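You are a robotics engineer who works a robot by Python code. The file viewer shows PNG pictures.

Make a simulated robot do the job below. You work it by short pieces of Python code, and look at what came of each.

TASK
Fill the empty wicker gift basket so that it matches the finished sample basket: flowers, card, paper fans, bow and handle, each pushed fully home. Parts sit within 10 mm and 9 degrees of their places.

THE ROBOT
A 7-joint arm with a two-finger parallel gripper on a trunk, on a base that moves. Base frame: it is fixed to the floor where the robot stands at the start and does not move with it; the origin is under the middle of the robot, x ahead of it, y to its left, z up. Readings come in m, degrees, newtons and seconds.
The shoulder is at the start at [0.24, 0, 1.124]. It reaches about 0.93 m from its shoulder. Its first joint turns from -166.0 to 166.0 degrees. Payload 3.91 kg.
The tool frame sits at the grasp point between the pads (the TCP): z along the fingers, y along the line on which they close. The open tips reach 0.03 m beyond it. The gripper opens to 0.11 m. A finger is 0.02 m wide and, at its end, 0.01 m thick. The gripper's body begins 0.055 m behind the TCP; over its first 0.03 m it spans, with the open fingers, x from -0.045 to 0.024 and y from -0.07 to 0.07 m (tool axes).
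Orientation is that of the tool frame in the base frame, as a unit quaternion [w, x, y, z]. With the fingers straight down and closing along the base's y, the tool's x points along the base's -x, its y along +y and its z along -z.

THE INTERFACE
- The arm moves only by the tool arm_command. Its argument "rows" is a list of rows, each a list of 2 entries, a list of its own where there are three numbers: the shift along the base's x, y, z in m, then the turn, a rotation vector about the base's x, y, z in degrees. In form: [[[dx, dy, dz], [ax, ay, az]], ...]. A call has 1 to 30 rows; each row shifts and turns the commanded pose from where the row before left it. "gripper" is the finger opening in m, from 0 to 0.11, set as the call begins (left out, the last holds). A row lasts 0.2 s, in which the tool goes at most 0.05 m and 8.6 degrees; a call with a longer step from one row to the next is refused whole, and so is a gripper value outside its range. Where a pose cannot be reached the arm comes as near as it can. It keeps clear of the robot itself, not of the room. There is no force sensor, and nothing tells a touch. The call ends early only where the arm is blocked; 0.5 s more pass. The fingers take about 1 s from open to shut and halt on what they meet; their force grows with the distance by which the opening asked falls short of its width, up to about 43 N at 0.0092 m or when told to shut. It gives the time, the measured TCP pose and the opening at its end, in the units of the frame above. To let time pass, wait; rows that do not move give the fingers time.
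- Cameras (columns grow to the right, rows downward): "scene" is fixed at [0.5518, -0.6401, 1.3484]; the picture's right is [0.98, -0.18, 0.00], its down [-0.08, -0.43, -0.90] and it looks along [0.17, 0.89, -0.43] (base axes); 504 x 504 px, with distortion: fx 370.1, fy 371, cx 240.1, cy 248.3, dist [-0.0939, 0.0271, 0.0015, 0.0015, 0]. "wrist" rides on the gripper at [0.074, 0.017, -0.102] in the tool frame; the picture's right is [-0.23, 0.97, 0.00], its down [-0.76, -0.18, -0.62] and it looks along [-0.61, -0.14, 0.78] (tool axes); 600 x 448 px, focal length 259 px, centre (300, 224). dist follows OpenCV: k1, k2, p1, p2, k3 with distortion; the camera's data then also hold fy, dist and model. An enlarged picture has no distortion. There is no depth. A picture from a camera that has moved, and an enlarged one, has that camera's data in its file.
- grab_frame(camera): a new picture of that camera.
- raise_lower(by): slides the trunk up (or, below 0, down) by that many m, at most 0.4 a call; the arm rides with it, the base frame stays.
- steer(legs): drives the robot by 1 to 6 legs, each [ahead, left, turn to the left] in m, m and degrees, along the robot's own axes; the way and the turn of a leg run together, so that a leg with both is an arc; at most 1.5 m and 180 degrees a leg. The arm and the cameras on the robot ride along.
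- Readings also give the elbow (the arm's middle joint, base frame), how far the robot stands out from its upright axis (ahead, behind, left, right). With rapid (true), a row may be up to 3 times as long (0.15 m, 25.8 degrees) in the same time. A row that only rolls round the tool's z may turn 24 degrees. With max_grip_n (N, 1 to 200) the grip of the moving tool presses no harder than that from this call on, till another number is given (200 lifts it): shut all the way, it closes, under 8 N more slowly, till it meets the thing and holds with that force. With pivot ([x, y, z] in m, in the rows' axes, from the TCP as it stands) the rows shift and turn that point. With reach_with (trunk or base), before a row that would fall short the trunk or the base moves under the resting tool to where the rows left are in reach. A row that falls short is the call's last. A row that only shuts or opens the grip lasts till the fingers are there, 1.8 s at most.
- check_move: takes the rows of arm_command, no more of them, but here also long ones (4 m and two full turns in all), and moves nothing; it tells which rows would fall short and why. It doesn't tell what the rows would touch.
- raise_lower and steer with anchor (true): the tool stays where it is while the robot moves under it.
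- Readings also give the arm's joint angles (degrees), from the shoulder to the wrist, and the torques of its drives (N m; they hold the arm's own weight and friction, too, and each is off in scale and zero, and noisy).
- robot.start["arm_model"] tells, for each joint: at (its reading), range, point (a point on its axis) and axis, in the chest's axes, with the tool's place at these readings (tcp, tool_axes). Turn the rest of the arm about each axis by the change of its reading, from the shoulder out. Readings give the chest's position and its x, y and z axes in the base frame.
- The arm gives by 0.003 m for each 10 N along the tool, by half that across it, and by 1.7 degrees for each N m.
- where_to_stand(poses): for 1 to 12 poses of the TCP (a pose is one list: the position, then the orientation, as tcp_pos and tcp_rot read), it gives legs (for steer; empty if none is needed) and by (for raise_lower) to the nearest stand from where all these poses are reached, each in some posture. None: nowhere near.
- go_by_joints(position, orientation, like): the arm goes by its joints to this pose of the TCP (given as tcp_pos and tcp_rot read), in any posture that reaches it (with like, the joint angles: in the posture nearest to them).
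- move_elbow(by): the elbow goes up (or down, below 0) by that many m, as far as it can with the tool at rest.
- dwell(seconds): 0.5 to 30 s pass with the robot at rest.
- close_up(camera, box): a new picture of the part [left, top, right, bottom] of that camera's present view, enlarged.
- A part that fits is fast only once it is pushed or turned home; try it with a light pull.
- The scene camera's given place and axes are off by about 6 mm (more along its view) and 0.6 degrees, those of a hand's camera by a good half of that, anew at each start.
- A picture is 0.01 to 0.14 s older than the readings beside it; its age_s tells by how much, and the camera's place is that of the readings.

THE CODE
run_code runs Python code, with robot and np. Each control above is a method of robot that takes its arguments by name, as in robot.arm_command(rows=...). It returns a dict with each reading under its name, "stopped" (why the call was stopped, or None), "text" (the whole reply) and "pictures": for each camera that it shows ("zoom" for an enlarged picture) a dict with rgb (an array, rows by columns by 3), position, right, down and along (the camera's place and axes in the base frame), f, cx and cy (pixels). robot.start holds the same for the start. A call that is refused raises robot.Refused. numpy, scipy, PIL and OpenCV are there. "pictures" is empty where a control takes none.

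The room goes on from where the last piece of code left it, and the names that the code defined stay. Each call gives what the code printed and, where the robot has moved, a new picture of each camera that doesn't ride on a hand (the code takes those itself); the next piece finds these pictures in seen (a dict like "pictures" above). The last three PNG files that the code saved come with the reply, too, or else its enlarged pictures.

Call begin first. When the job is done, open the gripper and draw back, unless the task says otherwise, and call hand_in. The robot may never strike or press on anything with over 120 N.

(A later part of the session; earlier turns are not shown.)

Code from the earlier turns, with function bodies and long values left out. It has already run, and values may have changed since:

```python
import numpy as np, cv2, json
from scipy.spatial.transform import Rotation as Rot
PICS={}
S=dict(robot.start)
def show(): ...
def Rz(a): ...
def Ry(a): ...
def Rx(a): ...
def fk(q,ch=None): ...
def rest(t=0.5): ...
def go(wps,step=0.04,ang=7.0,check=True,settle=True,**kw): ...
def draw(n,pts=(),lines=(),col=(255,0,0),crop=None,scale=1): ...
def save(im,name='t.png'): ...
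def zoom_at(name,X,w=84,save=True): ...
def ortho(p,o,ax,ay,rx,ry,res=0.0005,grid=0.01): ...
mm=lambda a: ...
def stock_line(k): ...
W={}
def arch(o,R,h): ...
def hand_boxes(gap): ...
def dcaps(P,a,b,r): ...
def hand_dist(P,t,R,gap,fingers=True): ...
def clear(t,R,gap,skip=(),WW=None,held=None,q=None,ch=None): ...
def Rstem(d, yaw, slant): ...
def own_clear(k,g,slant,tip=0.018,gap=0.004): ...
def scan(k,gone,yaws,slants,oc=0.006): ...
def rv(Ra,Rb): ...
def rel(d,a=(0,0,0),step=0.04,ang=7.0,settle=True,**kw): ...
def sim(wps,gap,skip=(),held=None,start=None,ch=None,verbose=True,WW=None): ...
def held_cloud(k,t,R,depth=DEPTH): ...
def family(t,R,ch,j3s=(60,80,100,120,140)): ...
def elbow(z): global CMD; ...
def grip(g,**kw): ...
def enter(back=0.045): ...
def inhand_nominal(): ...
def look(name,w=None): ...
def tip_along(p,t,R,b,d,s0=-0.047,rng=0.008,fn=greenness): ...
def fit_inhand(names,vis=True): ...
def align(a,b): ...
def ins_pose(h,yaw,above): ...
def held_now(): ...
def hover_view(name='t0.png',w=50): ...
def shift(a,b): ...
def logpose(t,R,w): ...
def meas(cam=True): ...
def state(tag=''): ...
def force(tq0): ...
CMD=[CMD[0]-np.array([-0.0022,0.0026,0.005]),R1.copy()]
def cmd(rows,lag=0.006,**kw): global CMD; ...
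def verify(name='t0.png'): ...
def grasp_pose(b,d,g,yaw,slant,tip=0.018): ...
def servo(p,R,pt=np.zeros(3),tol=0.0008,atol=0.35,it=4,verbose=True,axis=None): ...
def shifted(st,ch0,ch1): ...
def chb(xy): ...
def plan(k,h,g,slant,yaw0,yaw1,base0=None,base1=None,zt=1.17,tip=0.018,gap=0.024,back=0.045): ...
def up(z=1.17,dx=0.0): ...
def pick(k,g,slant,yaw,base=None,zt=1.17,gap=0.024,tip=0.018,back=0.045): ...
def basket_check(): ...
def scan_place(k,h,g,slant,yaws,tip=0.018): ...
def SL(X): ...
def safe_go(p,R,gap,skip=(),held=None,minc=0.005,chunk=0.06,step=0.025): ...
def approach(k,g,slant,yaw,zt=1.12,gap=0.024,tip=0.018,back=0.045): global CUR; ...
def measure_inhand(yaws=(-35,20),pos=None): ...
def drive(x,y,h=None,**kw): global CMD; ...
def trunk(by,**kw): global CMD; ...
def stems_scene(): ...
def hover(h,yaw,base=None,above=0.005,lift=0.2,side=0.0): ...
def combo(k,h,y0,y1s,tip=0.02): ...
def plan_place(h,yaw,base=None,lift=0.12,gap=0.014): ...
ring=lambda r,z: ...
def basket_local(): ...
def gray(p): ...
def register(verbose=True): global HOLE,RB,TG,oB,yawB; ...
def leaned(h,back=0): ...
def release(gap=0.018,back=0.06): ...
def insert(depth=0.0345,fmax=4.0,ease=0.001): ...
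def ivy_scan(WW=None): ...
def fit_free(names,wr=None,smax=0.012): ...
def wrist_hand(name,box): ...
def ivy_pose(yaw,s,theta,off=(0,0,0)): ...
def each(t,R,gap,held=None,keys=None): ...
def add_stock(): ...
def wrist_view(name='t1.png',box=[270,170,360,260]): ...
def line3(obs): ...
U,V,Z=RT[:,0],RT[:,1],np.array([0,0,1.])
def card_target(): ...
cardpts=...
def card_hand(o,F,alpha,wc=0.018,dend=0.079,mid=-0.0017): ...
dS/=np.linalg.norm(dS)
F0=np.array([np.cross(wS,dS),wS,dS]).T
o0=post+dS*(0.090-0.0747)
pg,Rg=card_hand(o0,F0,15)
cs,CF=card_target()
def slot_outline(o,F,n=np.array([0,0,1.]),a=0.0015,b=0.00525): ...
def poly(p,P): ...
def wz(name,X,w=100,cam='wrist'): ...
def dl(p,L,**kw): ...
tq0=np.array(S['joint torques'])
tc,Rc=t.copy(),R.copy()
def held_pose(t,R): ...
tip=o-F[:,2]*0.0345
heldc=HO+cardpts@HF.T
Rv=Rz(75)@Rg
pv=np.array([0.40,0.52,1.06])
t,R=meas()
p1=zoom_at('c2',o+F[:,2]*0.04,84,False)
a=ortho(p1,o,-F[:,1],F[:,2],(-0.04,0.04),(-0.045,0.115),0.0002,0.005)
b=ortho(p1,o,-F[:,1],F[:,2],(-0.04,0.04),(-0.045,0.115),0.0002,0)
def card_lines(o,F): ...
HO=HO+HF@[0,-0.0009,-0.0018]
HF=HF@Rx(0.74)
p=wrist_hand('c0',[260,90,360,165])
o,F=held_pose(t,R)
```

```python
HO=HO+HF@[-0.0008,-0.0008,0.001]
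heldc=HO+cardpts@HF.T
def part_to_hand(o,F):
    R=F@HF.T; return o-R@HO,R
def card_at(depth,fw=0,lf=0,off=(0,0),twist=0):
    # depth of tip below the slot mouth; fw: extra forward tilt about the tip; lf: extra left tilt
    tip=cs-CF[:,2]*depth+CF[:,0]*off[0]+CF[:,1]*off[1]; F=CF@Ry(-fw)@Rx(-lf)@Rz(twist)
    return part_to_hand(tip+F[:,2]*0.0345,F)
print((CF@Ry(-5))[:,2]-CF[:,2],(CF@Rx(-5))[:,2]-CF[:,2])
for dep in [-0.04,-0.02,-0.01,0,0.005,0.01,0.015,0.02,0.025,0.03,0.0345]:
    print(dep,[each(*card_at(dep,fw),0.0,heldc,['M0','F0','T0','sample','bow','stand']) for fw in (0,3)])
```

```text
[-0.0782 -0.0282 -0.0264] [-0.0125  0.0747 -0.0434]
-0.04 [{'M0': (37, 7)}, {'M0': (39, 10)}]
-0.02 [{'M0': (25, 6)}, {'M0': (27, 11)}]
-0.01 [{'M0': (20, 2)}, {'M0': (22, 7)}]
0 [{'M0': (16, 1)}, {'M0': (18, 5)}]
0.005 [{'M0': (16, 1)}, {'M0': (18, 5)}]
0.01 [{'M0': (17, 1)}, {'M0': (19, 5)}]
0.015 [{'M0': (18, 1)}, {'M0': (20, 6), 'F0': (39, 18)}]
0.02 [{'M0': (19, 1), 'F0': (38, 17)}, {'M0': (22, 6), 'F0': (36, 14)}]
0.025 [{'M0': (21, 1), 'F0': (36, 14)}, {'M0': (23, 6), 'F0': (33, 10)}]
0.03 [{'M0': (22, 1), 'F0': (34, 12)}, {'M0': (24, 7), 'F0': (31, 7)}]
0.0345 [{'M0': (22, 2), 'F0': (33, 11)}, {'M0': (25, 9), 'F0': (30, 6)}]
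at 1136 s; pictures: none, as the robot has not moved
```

```python
pa,Ra=card_at(-0.05,4); pb=pa-U*0.06+V*0.02
st=sim([(pb,Ra),(pa,Ra),card_at(-0.02,3)],0.0,held=heldc)
safe_go(pb,Ra,0.0,held=heldc,minc=0.012,step=0.035)
safe_go(pa,Ra,0.0,held=heldc,minc=0.006,step=0.015)
TIP=HO-HF[:,2]*0.0345
def card_view(dep_hint=0):
    t,R=meas(); o,F=held_pose(t,R); tip=o-F[:,2]*0.0345
    print('tip in slot frame',((tip-cs)@CF*1000).round(1),'rot',(CF.T@rv(F,CF)).round(2))
    p=wz('c0',(tip+cs)/2,100); a=dl(p,card_lines(o,F)); q=dict(p,rgb=a); a=draw(q,(),poly(p,slot_outline(cs,CF)),col=(0,255,255))
    save(np.hstack([p['rgb'],a]),'a.png')
    p1=zoom_at('c1',o+F[:,2]*0.04,84,False); save(np.hstack([draw(p1,scale=1.5),dl(p1,card_lines(o,F),scale=1.5)]),'b.png')
    p=wz('c3',o+F[:,2]*0.08,240); save(draw(p,scale=1.5),'c.png')
    return t,R
safe_go(*card_at(-0.02,3),0.0,held=heldc,minc=0.004,step=0.01); servo(*card_at(-0.02,3),pt=TIP); show(); card_view();
```

```text
wp 0 ok clear 31 F0/held margin 8 J4 [-109.   71.   74.  125. -113.  -76.   64.] elbow z 1.01
  wp 1 ok clear 10 M0/held margin 23 J4 [ -98.   73.   74.  118. -110.  -72.   62.] elbow z 1.03
  wp 2 ok clear 6 basket/held margin 29 J4 [ -96.   72.   77.  117. -108.  -71.   62.] elbow z 1.02
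  least clearance 31 F0/held
  least clearance 10 M0/held
  least clearance 6 basket/held
  servo 3 [-0.1 -0.5  0.3] [-0.11  0.19 -0.11]
t 1147.7 tcp [0.5156, 0.5191, 0.9908] [0.392, 0.57, 0.715, -0.095] gap 0.0 q [-96.6, 71.3, 77.4, 117.5, -106.6, -70.7, 62.1] elbow [0.0846, 0.6961, 1.0193] base [-0.1371, 0.3449, 1.6] trunk [-0.641, 0.042] stopped None
tip in slot frame [ 0.1  0.6 19.9] rot [ 0.07 -3.24 -0.03]
at 1148 s; pictures: scene, a.png, b.png, c.png
```

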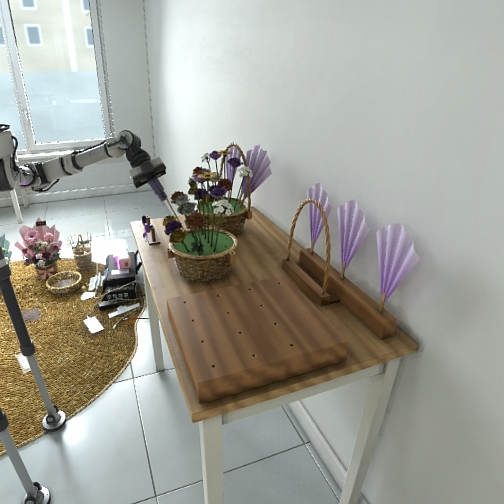

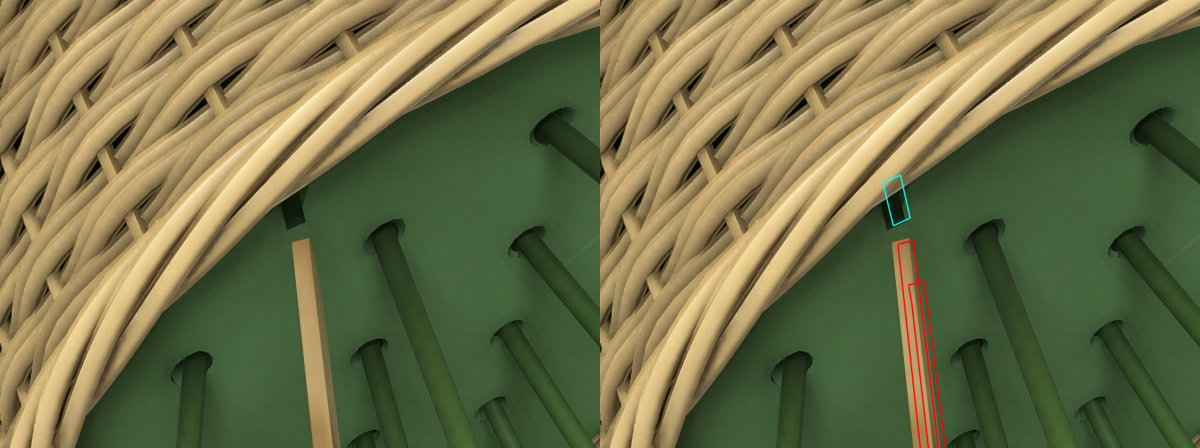

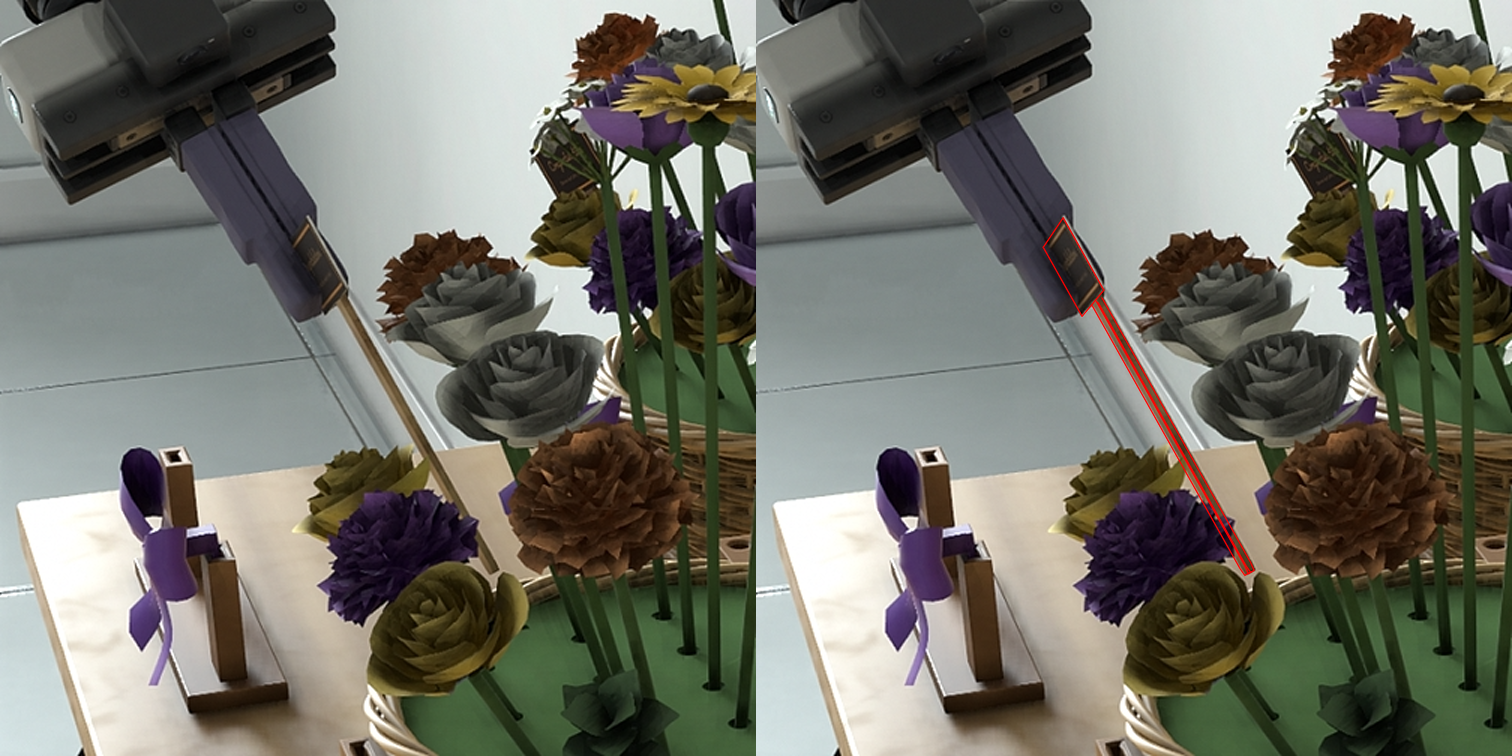

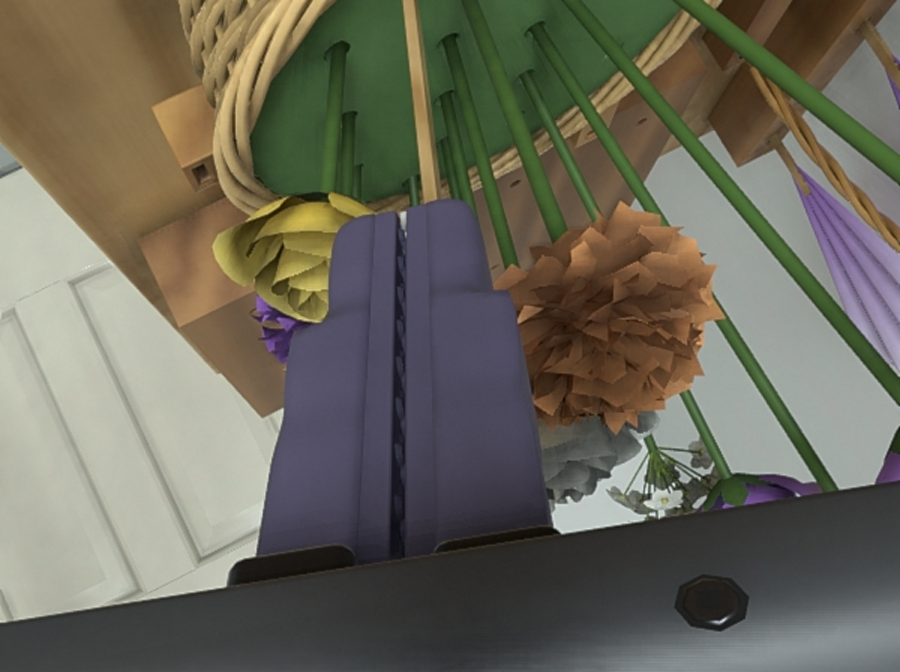

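```python
w_=card_at(-0.004,1.5,off=(0,-0.0006)); go([w_],step=0.006); servo(*w_,pt=TIP); rest(0.5); tq0=np.array(S['joint torques']); card_view();
```

```text
servo 4 [ 0.4 -0.5  0.9] [-0.2  -0.38 -0.15]
tip in slot frame [-0.5  0.3  3.6] rot [ 0.34 -1.27  0.19]
at 1153 s; pictures: scene, a.png, b.png, c.png
```

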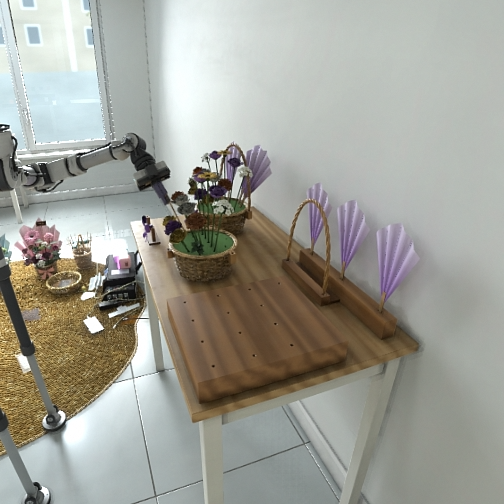

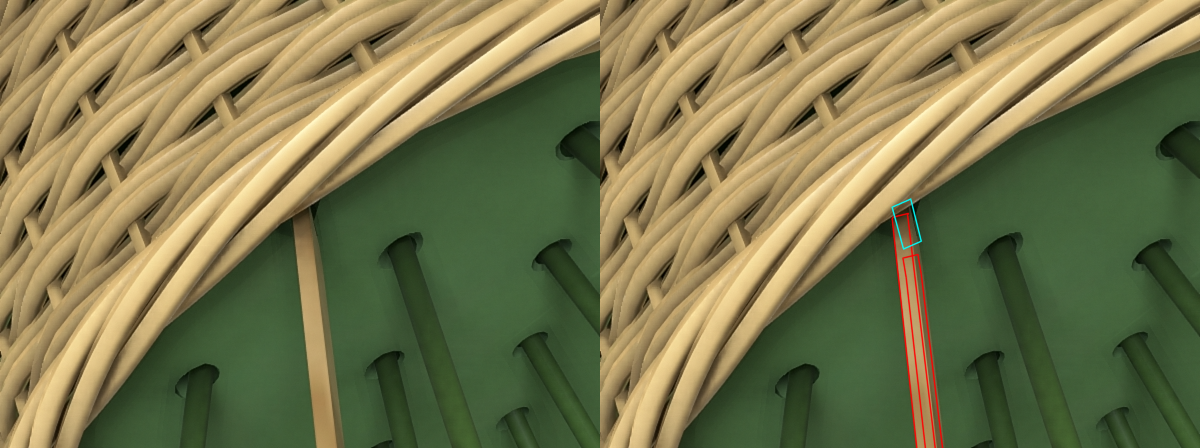

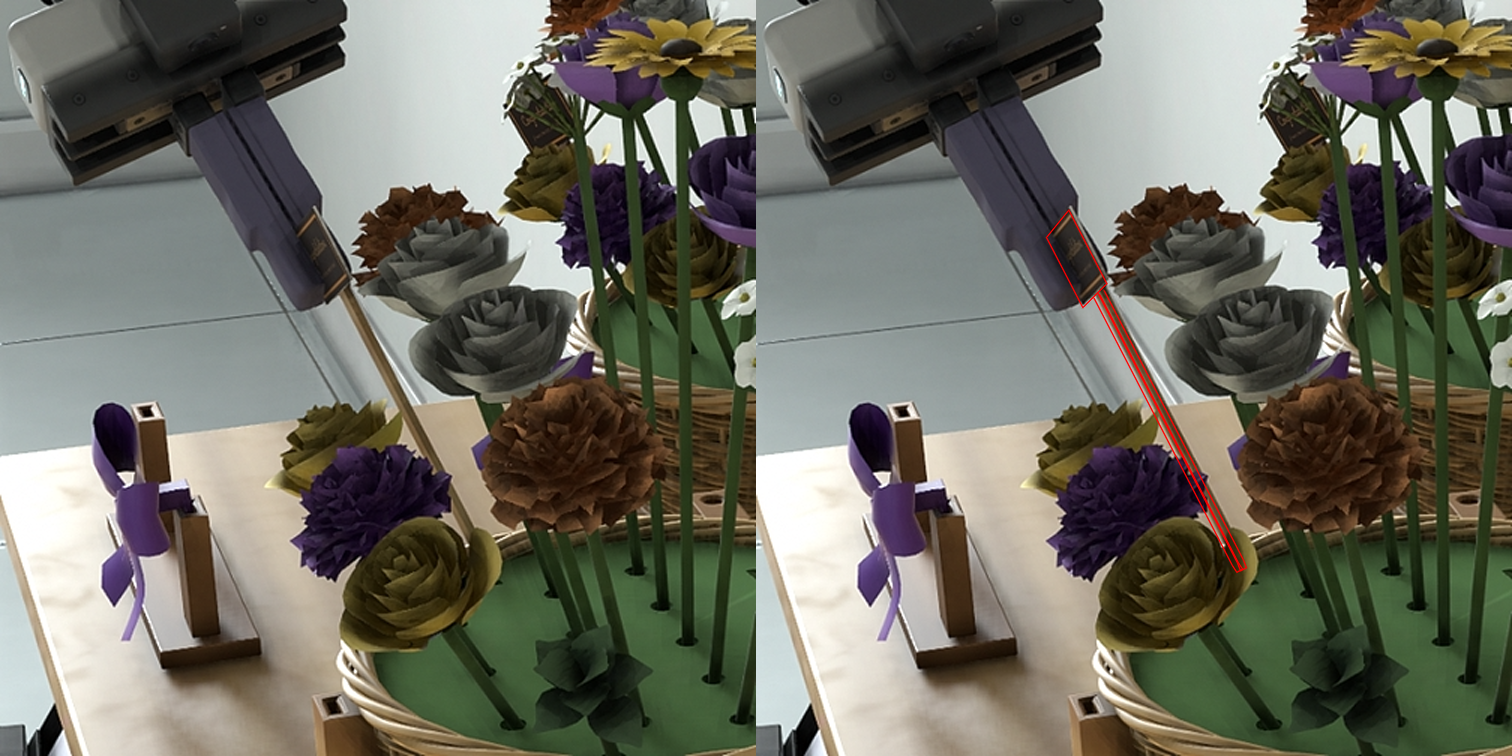

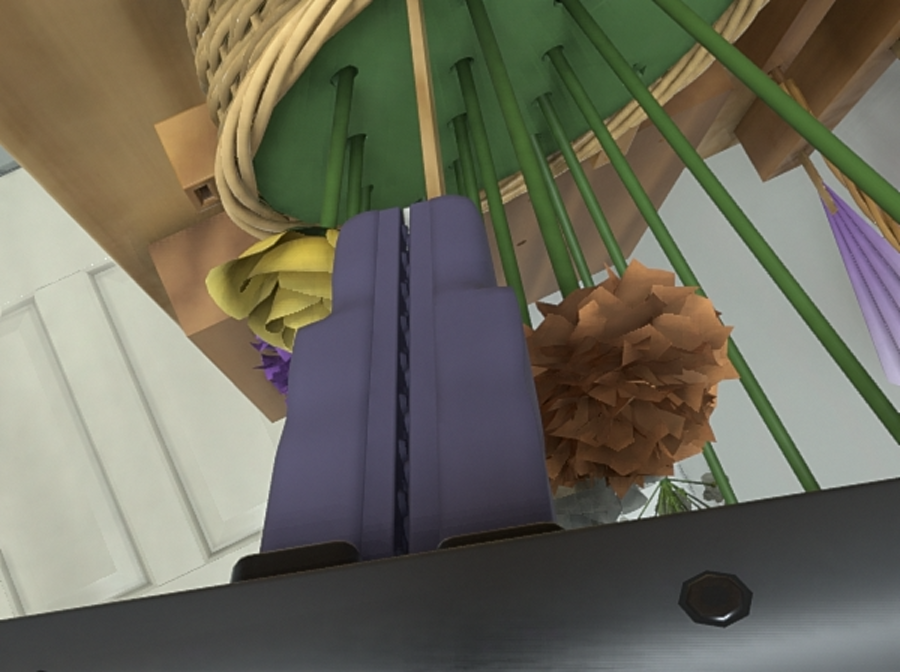

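```python
def pstate(s,F,tq0,lab=''):
    t,R=meas(); tip=t+R@TIP; Fh=R@HF; f=wrench(tq0,TIP)
    lag=(CMD[0]+CMD[1]@TIP-tip)@F*1000
    print(lab,'tip',((tip-s)@F*1000).round(1),'rot',(F.T@rv(Fh,F)).round(1),'f',(f[:3]@F).round(1),'m',(f[3:]@F).round(2),'lag',lag.round(1))
    return (tip-s)@F,f[:3]@F
def wrench(tq0,pt):
    q=np.array(S['joint angles']); pp,RR,pts,axs=fk(q); gp=pp+RR@pt
    J=np.r_[np.cross(axs,gp-pts).T,axs.T]; dt=np.array(S['joint torques'])-tq0
    sig=np.array([.5,.6,.4,.4,.1,.1,.1]); A=np.r_[J.T/sig[:,None],np.diag([0,0,0,5,5,5])[3:]]
    return np.linalg.lstsq(A,np.r_[dt/sig,0,0,0],rcond=None)[0]
pstate(cs,CF,tq0)
for i in range(4):
    rel(-CF[:,2]*0.004+(CF[:,0]*0.0003-CF[:,1]*0.0003)*(i==0),step=0.002); x,f=pstate(cs,CF,tq0,i)
    if np.linalg.norm(f)>3: break
card_view();
```

```text
tip [-0.5  0.3  3.6] rot [ 0.3 -1.3  0.2] f [0. 0. 0.] m [0. 0. 0.] lag [0.4 0.8 1.1]
0 tip [-1.5 -1.1 -0.6] rot [ 0.2 -1.3  0.2] f [-0.   0.   0.3] m [0.   0.02 0.01] lag [1.8 1.9 1.3]
1 tip [ 0.4  0.  -4.2] rot [ 0.1 -1.6  0.1] f [ 0.2 -0.   0.4] m [0.03 0.01 0.01] lag [-0.2  0.8  0.8]
2 tip [ 0.8 -0.8 -8. ] rot [-0.  -1.4  0. ] f [ 1.   0.2 -0.4] m [-0.03 -0.03  0.01] lag [-0.6  1.6  0.6]
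3 tip [  0.5  -1.3 -12.4] rot [ 0.  -1.5  0. ] f [ 0.4 -0.1  0. ] m [ 0.01 -0.04  0.  ] lag [-0.3  2.1  1. ]
tip in slot frame [  0.5  -1.3 -12.4] rot [ 0.01 -1.51  0.04]
at 1159 s; pictures: scene, a.png, b.png, c.png
```

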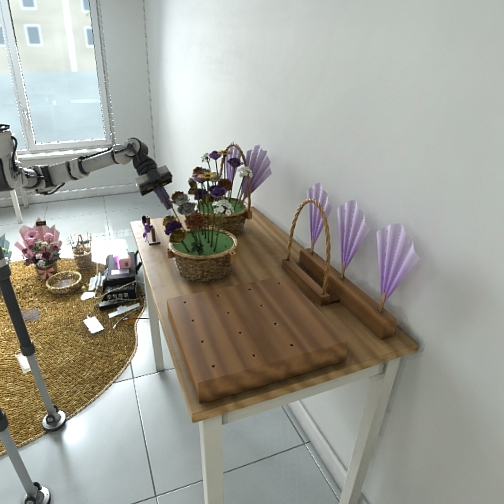

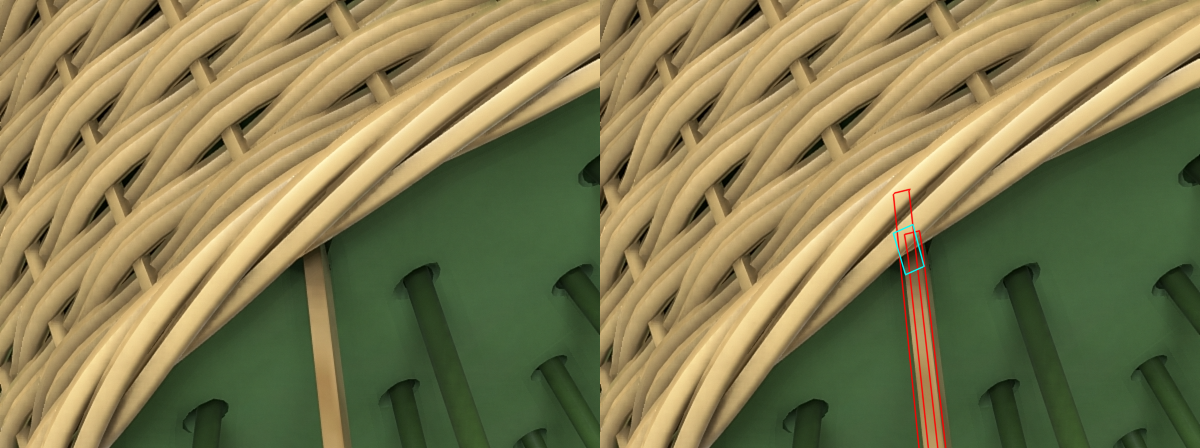

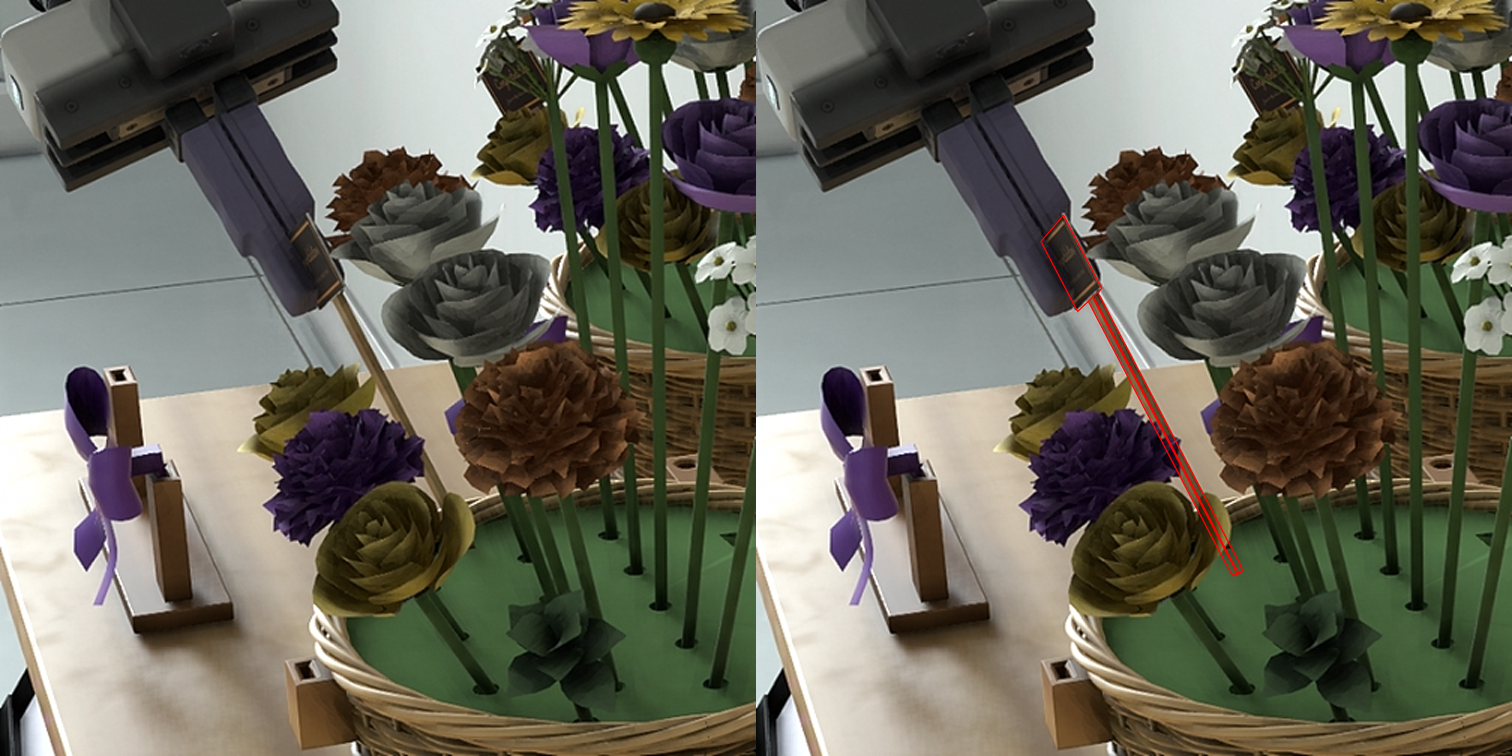

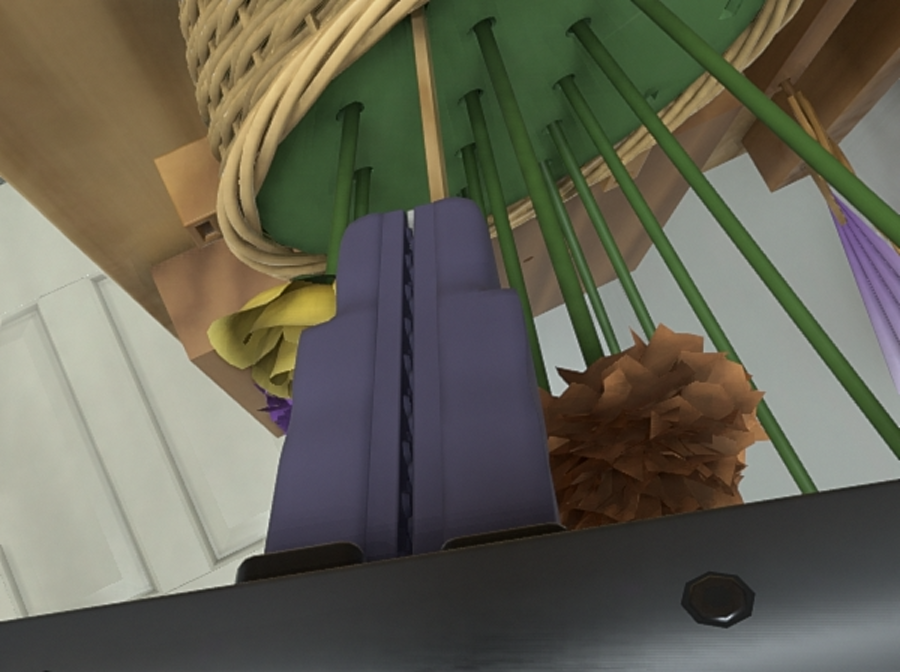

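```python
def about(pt,a,d=np.zeros(3),step=0.002):
    Rr=Rot.from_rotvec(a,degrees=True).as_matrix(); p=pt+Rr@(CMD[0]-pt)+d
    rel(p-CMD[0],a,step=step)
about(cs,CF[:,1]*0.8,-CF[:,2]*0.005); x,f=pstate(cs,CF,tq0)
for i in range(12):
    st_=0.005 if x[2]>-0.027 else 0.0015
    rel(-CF[:,2]*st_,step=0.0025); x,f=pstate(cs,CF,tq0,i)
    if np.linalg.norm(f)>3.2 or x[2]<-0.039: break
card_view();
```

```text
tip [  1.1  -0.5 -17.9] rot [ 0.  -0.8 -0.1] f [ 0.4 -0.4  0.1] m [ 0.05 -0.04  0.02] lag [-1.1  1.3  1.5]
0 tip [  0.8   0.1 -22. ] rot [ 0.1 -0.8 -0.1] f [ 0.  -0.3  0.7] m [ 0.09 -0.04  0.  ] lag [-0.8  0.7  0.6]
1 tip [ -0.1  -0.9 -27.7] rot [ 0.1 -0.8 -0.2] f [-0.2 -0.6  0.3] m [ 0.08 -0.03  0.02] lag [0.1 1.7 1.3]
2 tip [  1.   -0.1 -28.2] rot [ 0.1 -0.8 -0.1] f [ 0.2 -0.2  0.2] m [ 0.04 -0.02  0.03] lag [-0.9  0.9  0.4]
3 tip [  0.5  -0.7 -30.3] rot [ 0.  -0.7 -0.2] f [ 0.5 -0.1  0.2] m [ 0.04 -0.03  0.02] lag [-0.5  1.5  1. ]
4 tip [  0.4  -0.7 -32.3] rot [-0.  -0.8 -0.1] f [ 0.2 -0.3  0.2] m [ 0.07 -0.02 -0.01] lag [-0.3  1.5  1.4]
5 tip [  0.8  -0.5 -32.8] rot [ 0.1 -0.6 -0.1] f [ 0.6 -0.5  0.4] m [ 0.08 -0.04 -0.01] lag [-0.7  1.3  0.4]
6 tip [  0.8  -0.5 -34.6] rot [ 0.1 -0.7 -0.1] f [ 0.3 -0.5 -0.1] m [ 0.07 -0.04  0.  ] lag [-0.7  1.3  0.8]
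7 tip [  1.4  -0.8 -35.1] rot [-0.1 -0.7 -0.1] f [ 0.5 -0.5 -3.2] m [ 0.02 -0.06  0.01] lag [-1.3  1.6 -0.3]
tip in slot frame [  1.4  -0.8 -35.1] rot [-0.1  -0.68 -0.12]
at 1168 s; pictures: scene, a.png, b.png, c.png
```

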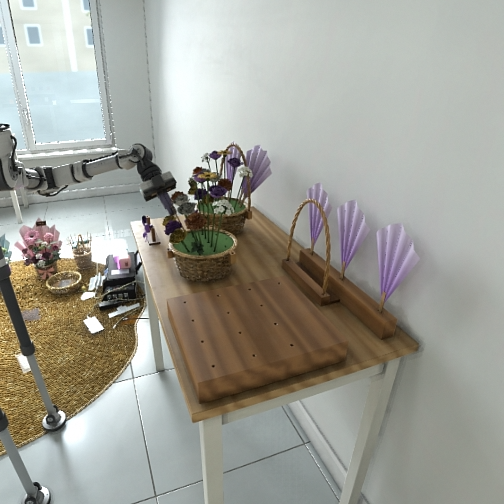

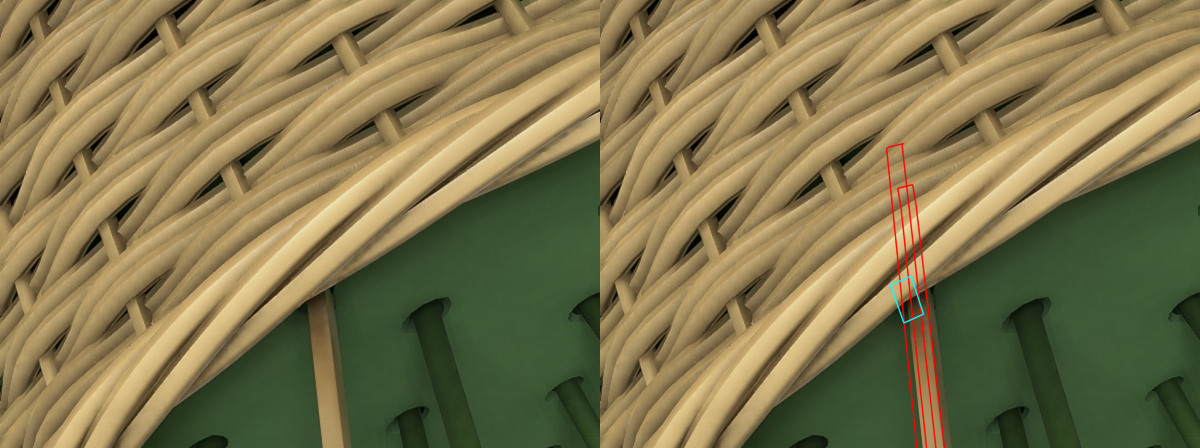

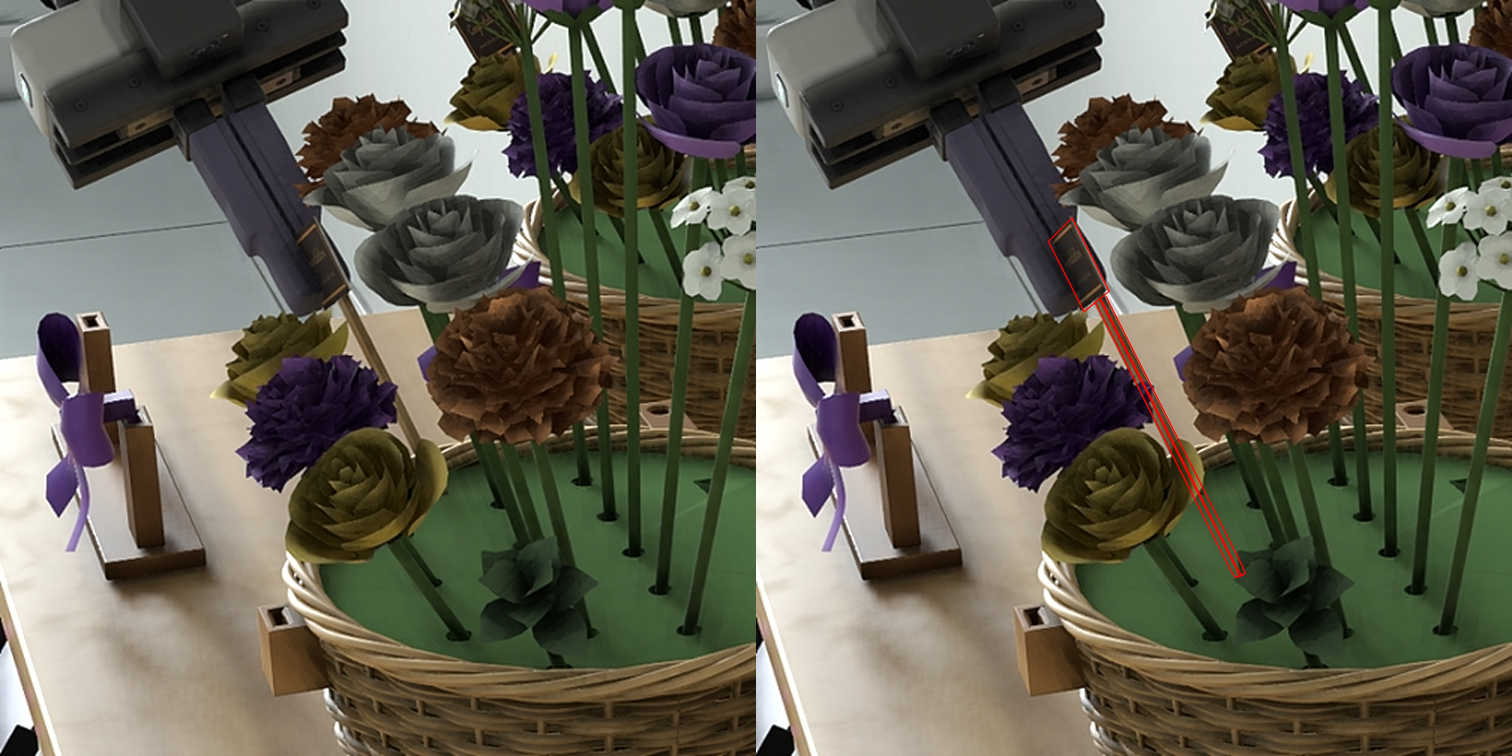

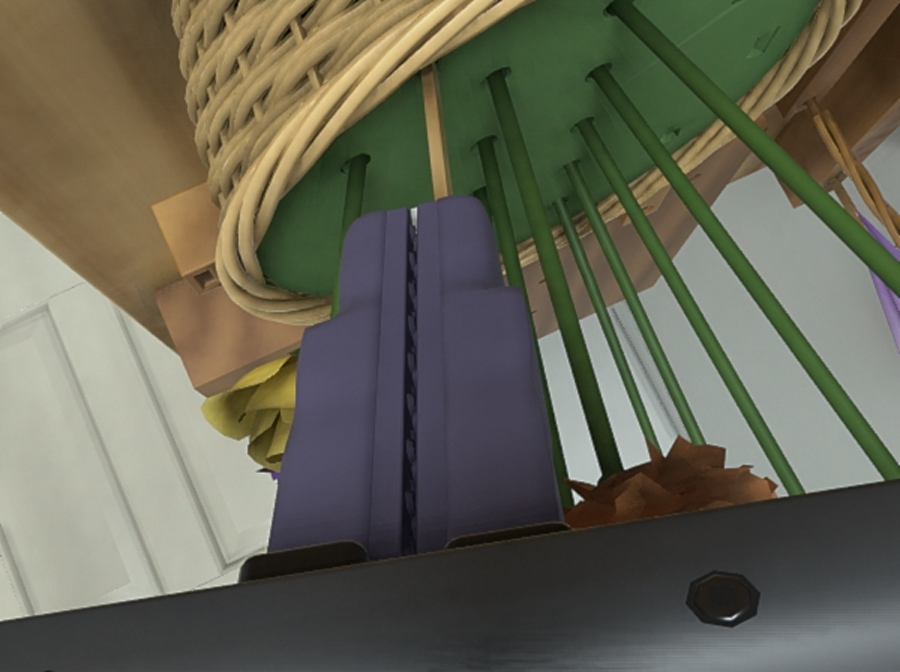

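```python
rel(-CF[:,2]*0.001); x,f=pstate(cs,CF,tq0)
rel(CF[:,2]*0.001); x,f=pstate(cs,CF,tq0)
t,R=meas(); oC,FC=held_pose(t,R)
print(each(t,R,0.014,None,['M0','F0','T0']))
grip(0.014); rest(0.5)
p=wz('c3',oC+FC[:,2]*0.06,150); save(np.hstack([p['rgb'],dl(p,card_lines(oC,FC))]),'a.png')
rel(-R[:,2]*0.035,step=0.008)
p=wz('c4',oC+FC[:,2]*0.06,150); save(np.hstack([p['rgb'],dl(p,card_lines(cs,CF))]),'c.png')
p1=zoom_at('c1',oC+FC[:,2]*0.04,84,False); save(np.hstack([draw(p1,scale=1.5),dl(p1,card_lines(cs,CF),scale=1.5)]),'b.png')
```

```text
tip [  1.1  -0.9 -34.7] rot [-0.3 -0.7 -0.2] f [ 0.7  0.1 -4.7] m [ 0.   -0.04  0.03] lag [-1.   1.7 -1.7]
 tip [  1.1  -0.9 -34.7] rot [-0.3 -0.7 -0.2] f [ 0.7  0.  -4.5] m [ 0.05 -0.05  0.01] lag [-1.   1.7 -0.7]
{}
at 1173 s; pictures: scene, a.png, c.png, b.png
```

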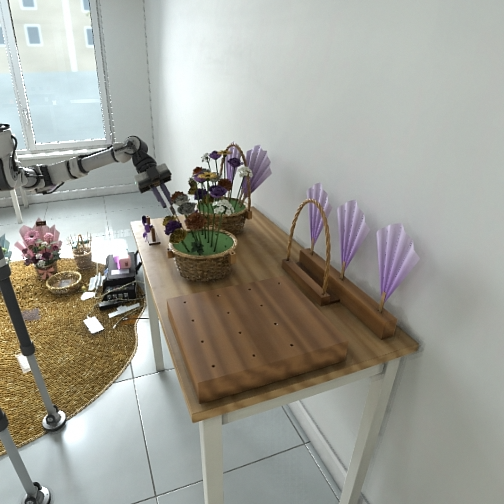

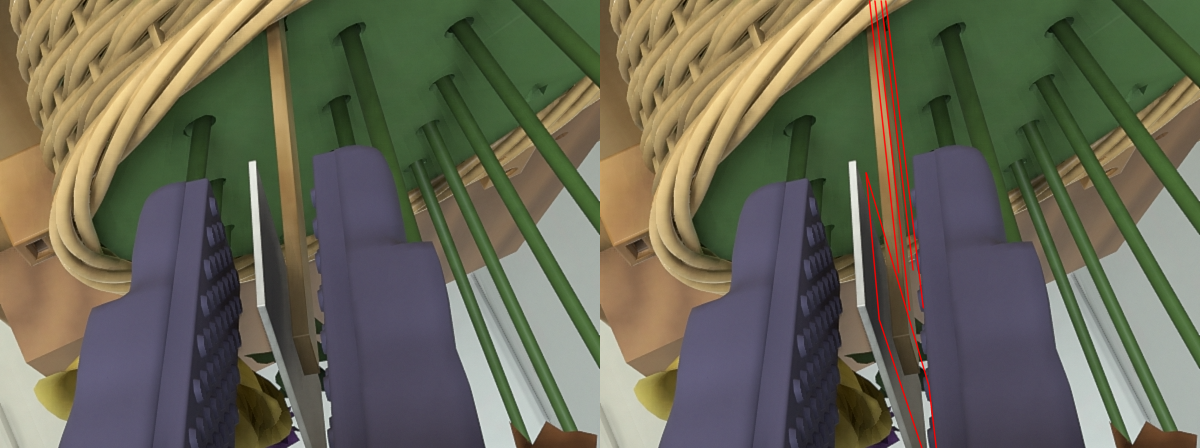

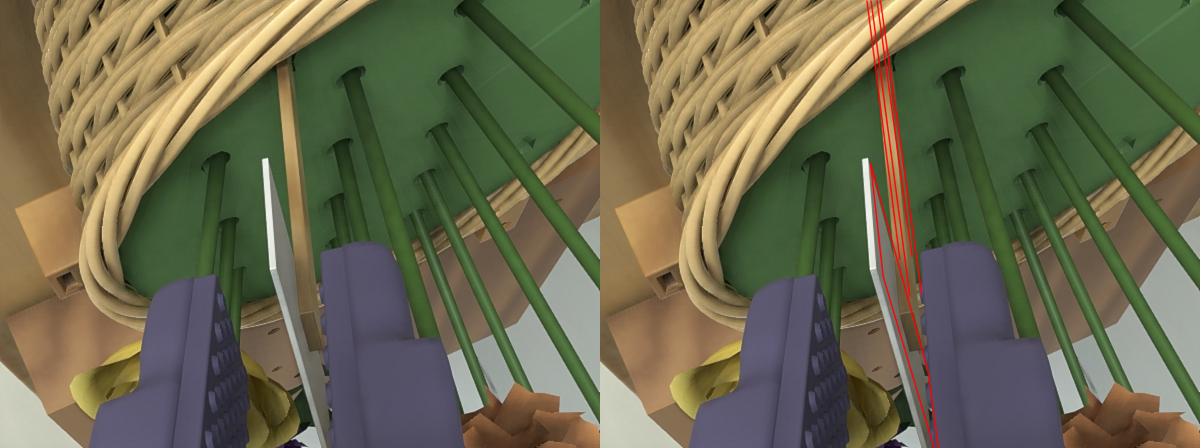

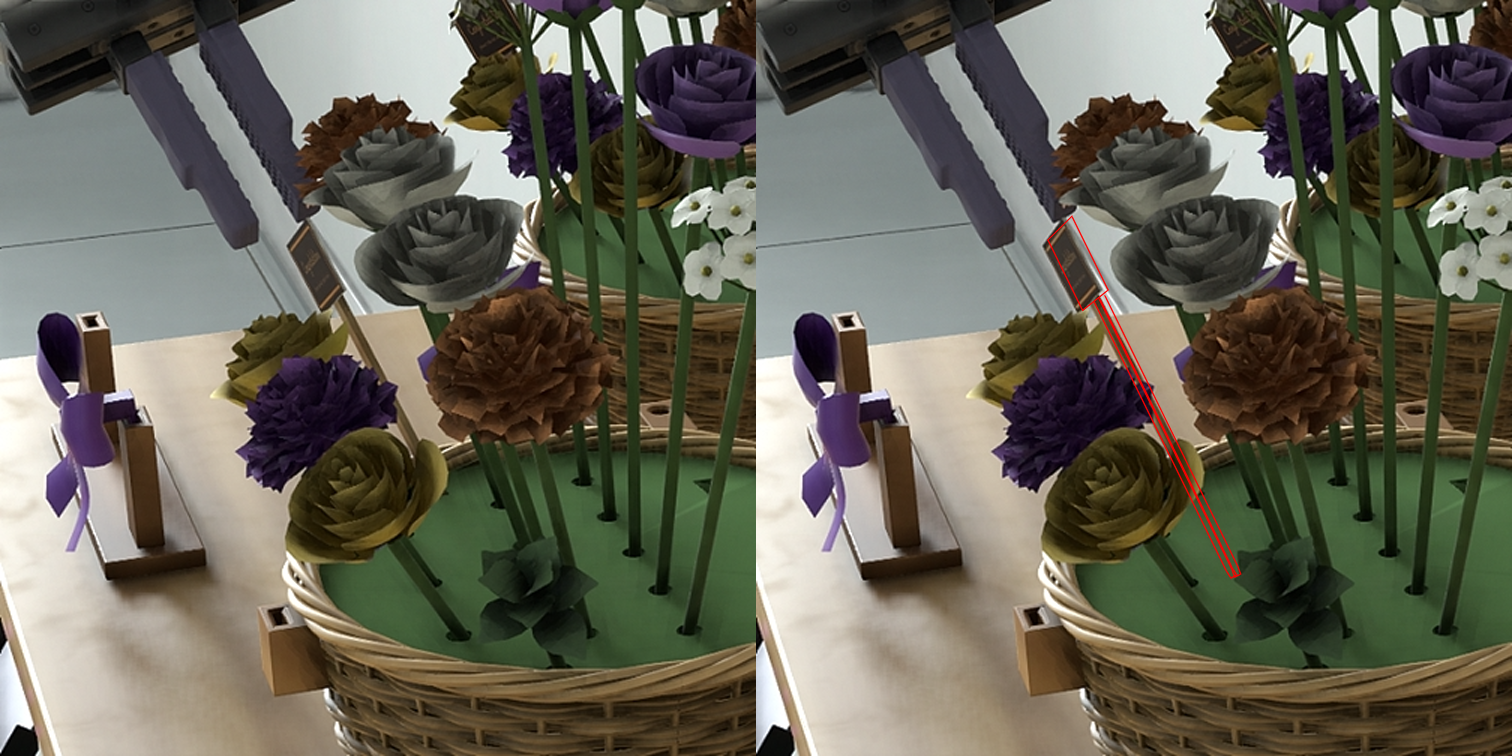

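```python
W['card']=cs+cardpts@(CF@Ry(-1.5)).T
rel(-R[:,2]*0.04,step=0.02)
safe_go(CMD[0]+[-0.04,0.0,0.08],CMD[1],0.014,minc=0.015,step=0.04); show()
for n in ['C0','C1','C2','C3','C4','A0','A1','A2','A3','A4','B0','B1','B2','B4']:
    print(n,PICS[n]['rgb'].shape, np.round(PICS[n]['position'],3), np.round(PICS[n]['along'],2))
for n in ['C2','C3','C4']: save(PICS[n]['rgb'],n+'_.png')
```

```text
least clearance 50 None
t 1177.0 tcp [0.4715, 0.5422, 1.0777] [0.38, 0.576, 0.714, -0.114] gap 0.0141 q [-99.4, 78.2, 67.1, 116.7, -119.4, -79.1, 60.6] elbow [0.0605, 0.7052, 1.0617] base [-0.1371, 0.3449, 1.6] trunk [-0.641, 0.042] stopped None
C0 (900, 1200, 3) [0.52  0.285 1.141] [ 0.57 -0.23 -0.79]
C1 (900, 1200, 3) [ 0.602 -0.001  1.243] [ 0.26  0.19 -0.95]
C2 (900, 1200, 3) [ 0.411 -0.041  1.093] [ 0.63  0.25 -0.74]
C3 (900, 1500, 3) [ 0.373 -0.002  1.031] [ 0.7   0.04 -0.71]
C4 (880, 1760, 3) [ 0.361 -0.     0.903] [ 0.86  0.17 -0.49]
A0 (900, 1800, 3) [0.58  0.723 1.335] [ 0.62 -0.04 -0.78]
A1 (900, 1800, 3) [0.441 0.629 1.263] [ 0.56  0.24 -0.79]
A2 (900, 1200, 3) [0.438 0.732 1.154] [ 0.67  0.08 -0.74]
A3 (900, 1200, 3) [0.451 0.882 1.155] [ 0.64 -0.21 -0.74]
A4 (900, 1200, 3) [0.55  0.419 1.113] [ 0.32  0.6  -0.74]
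B0 (900, 1200, 3) [0.426 0.371 1.076] [ 0.52  0.23 -0.82]
B1 (900, 1200, 3) [0.562 0.38  1.11 ] [ 0.1   0.16 -0.98]
B2 (900, 1200, 3) [0.616 0.444 1.122] [ 0.01  0.14 -0.99]
B4 (900, 1200, 3) [0.607 0.346 1.131] [-0.09  0.1  -0.99]
at 1177 s; pictures: scene, C2_.png, C3_.png, C4_.png
```

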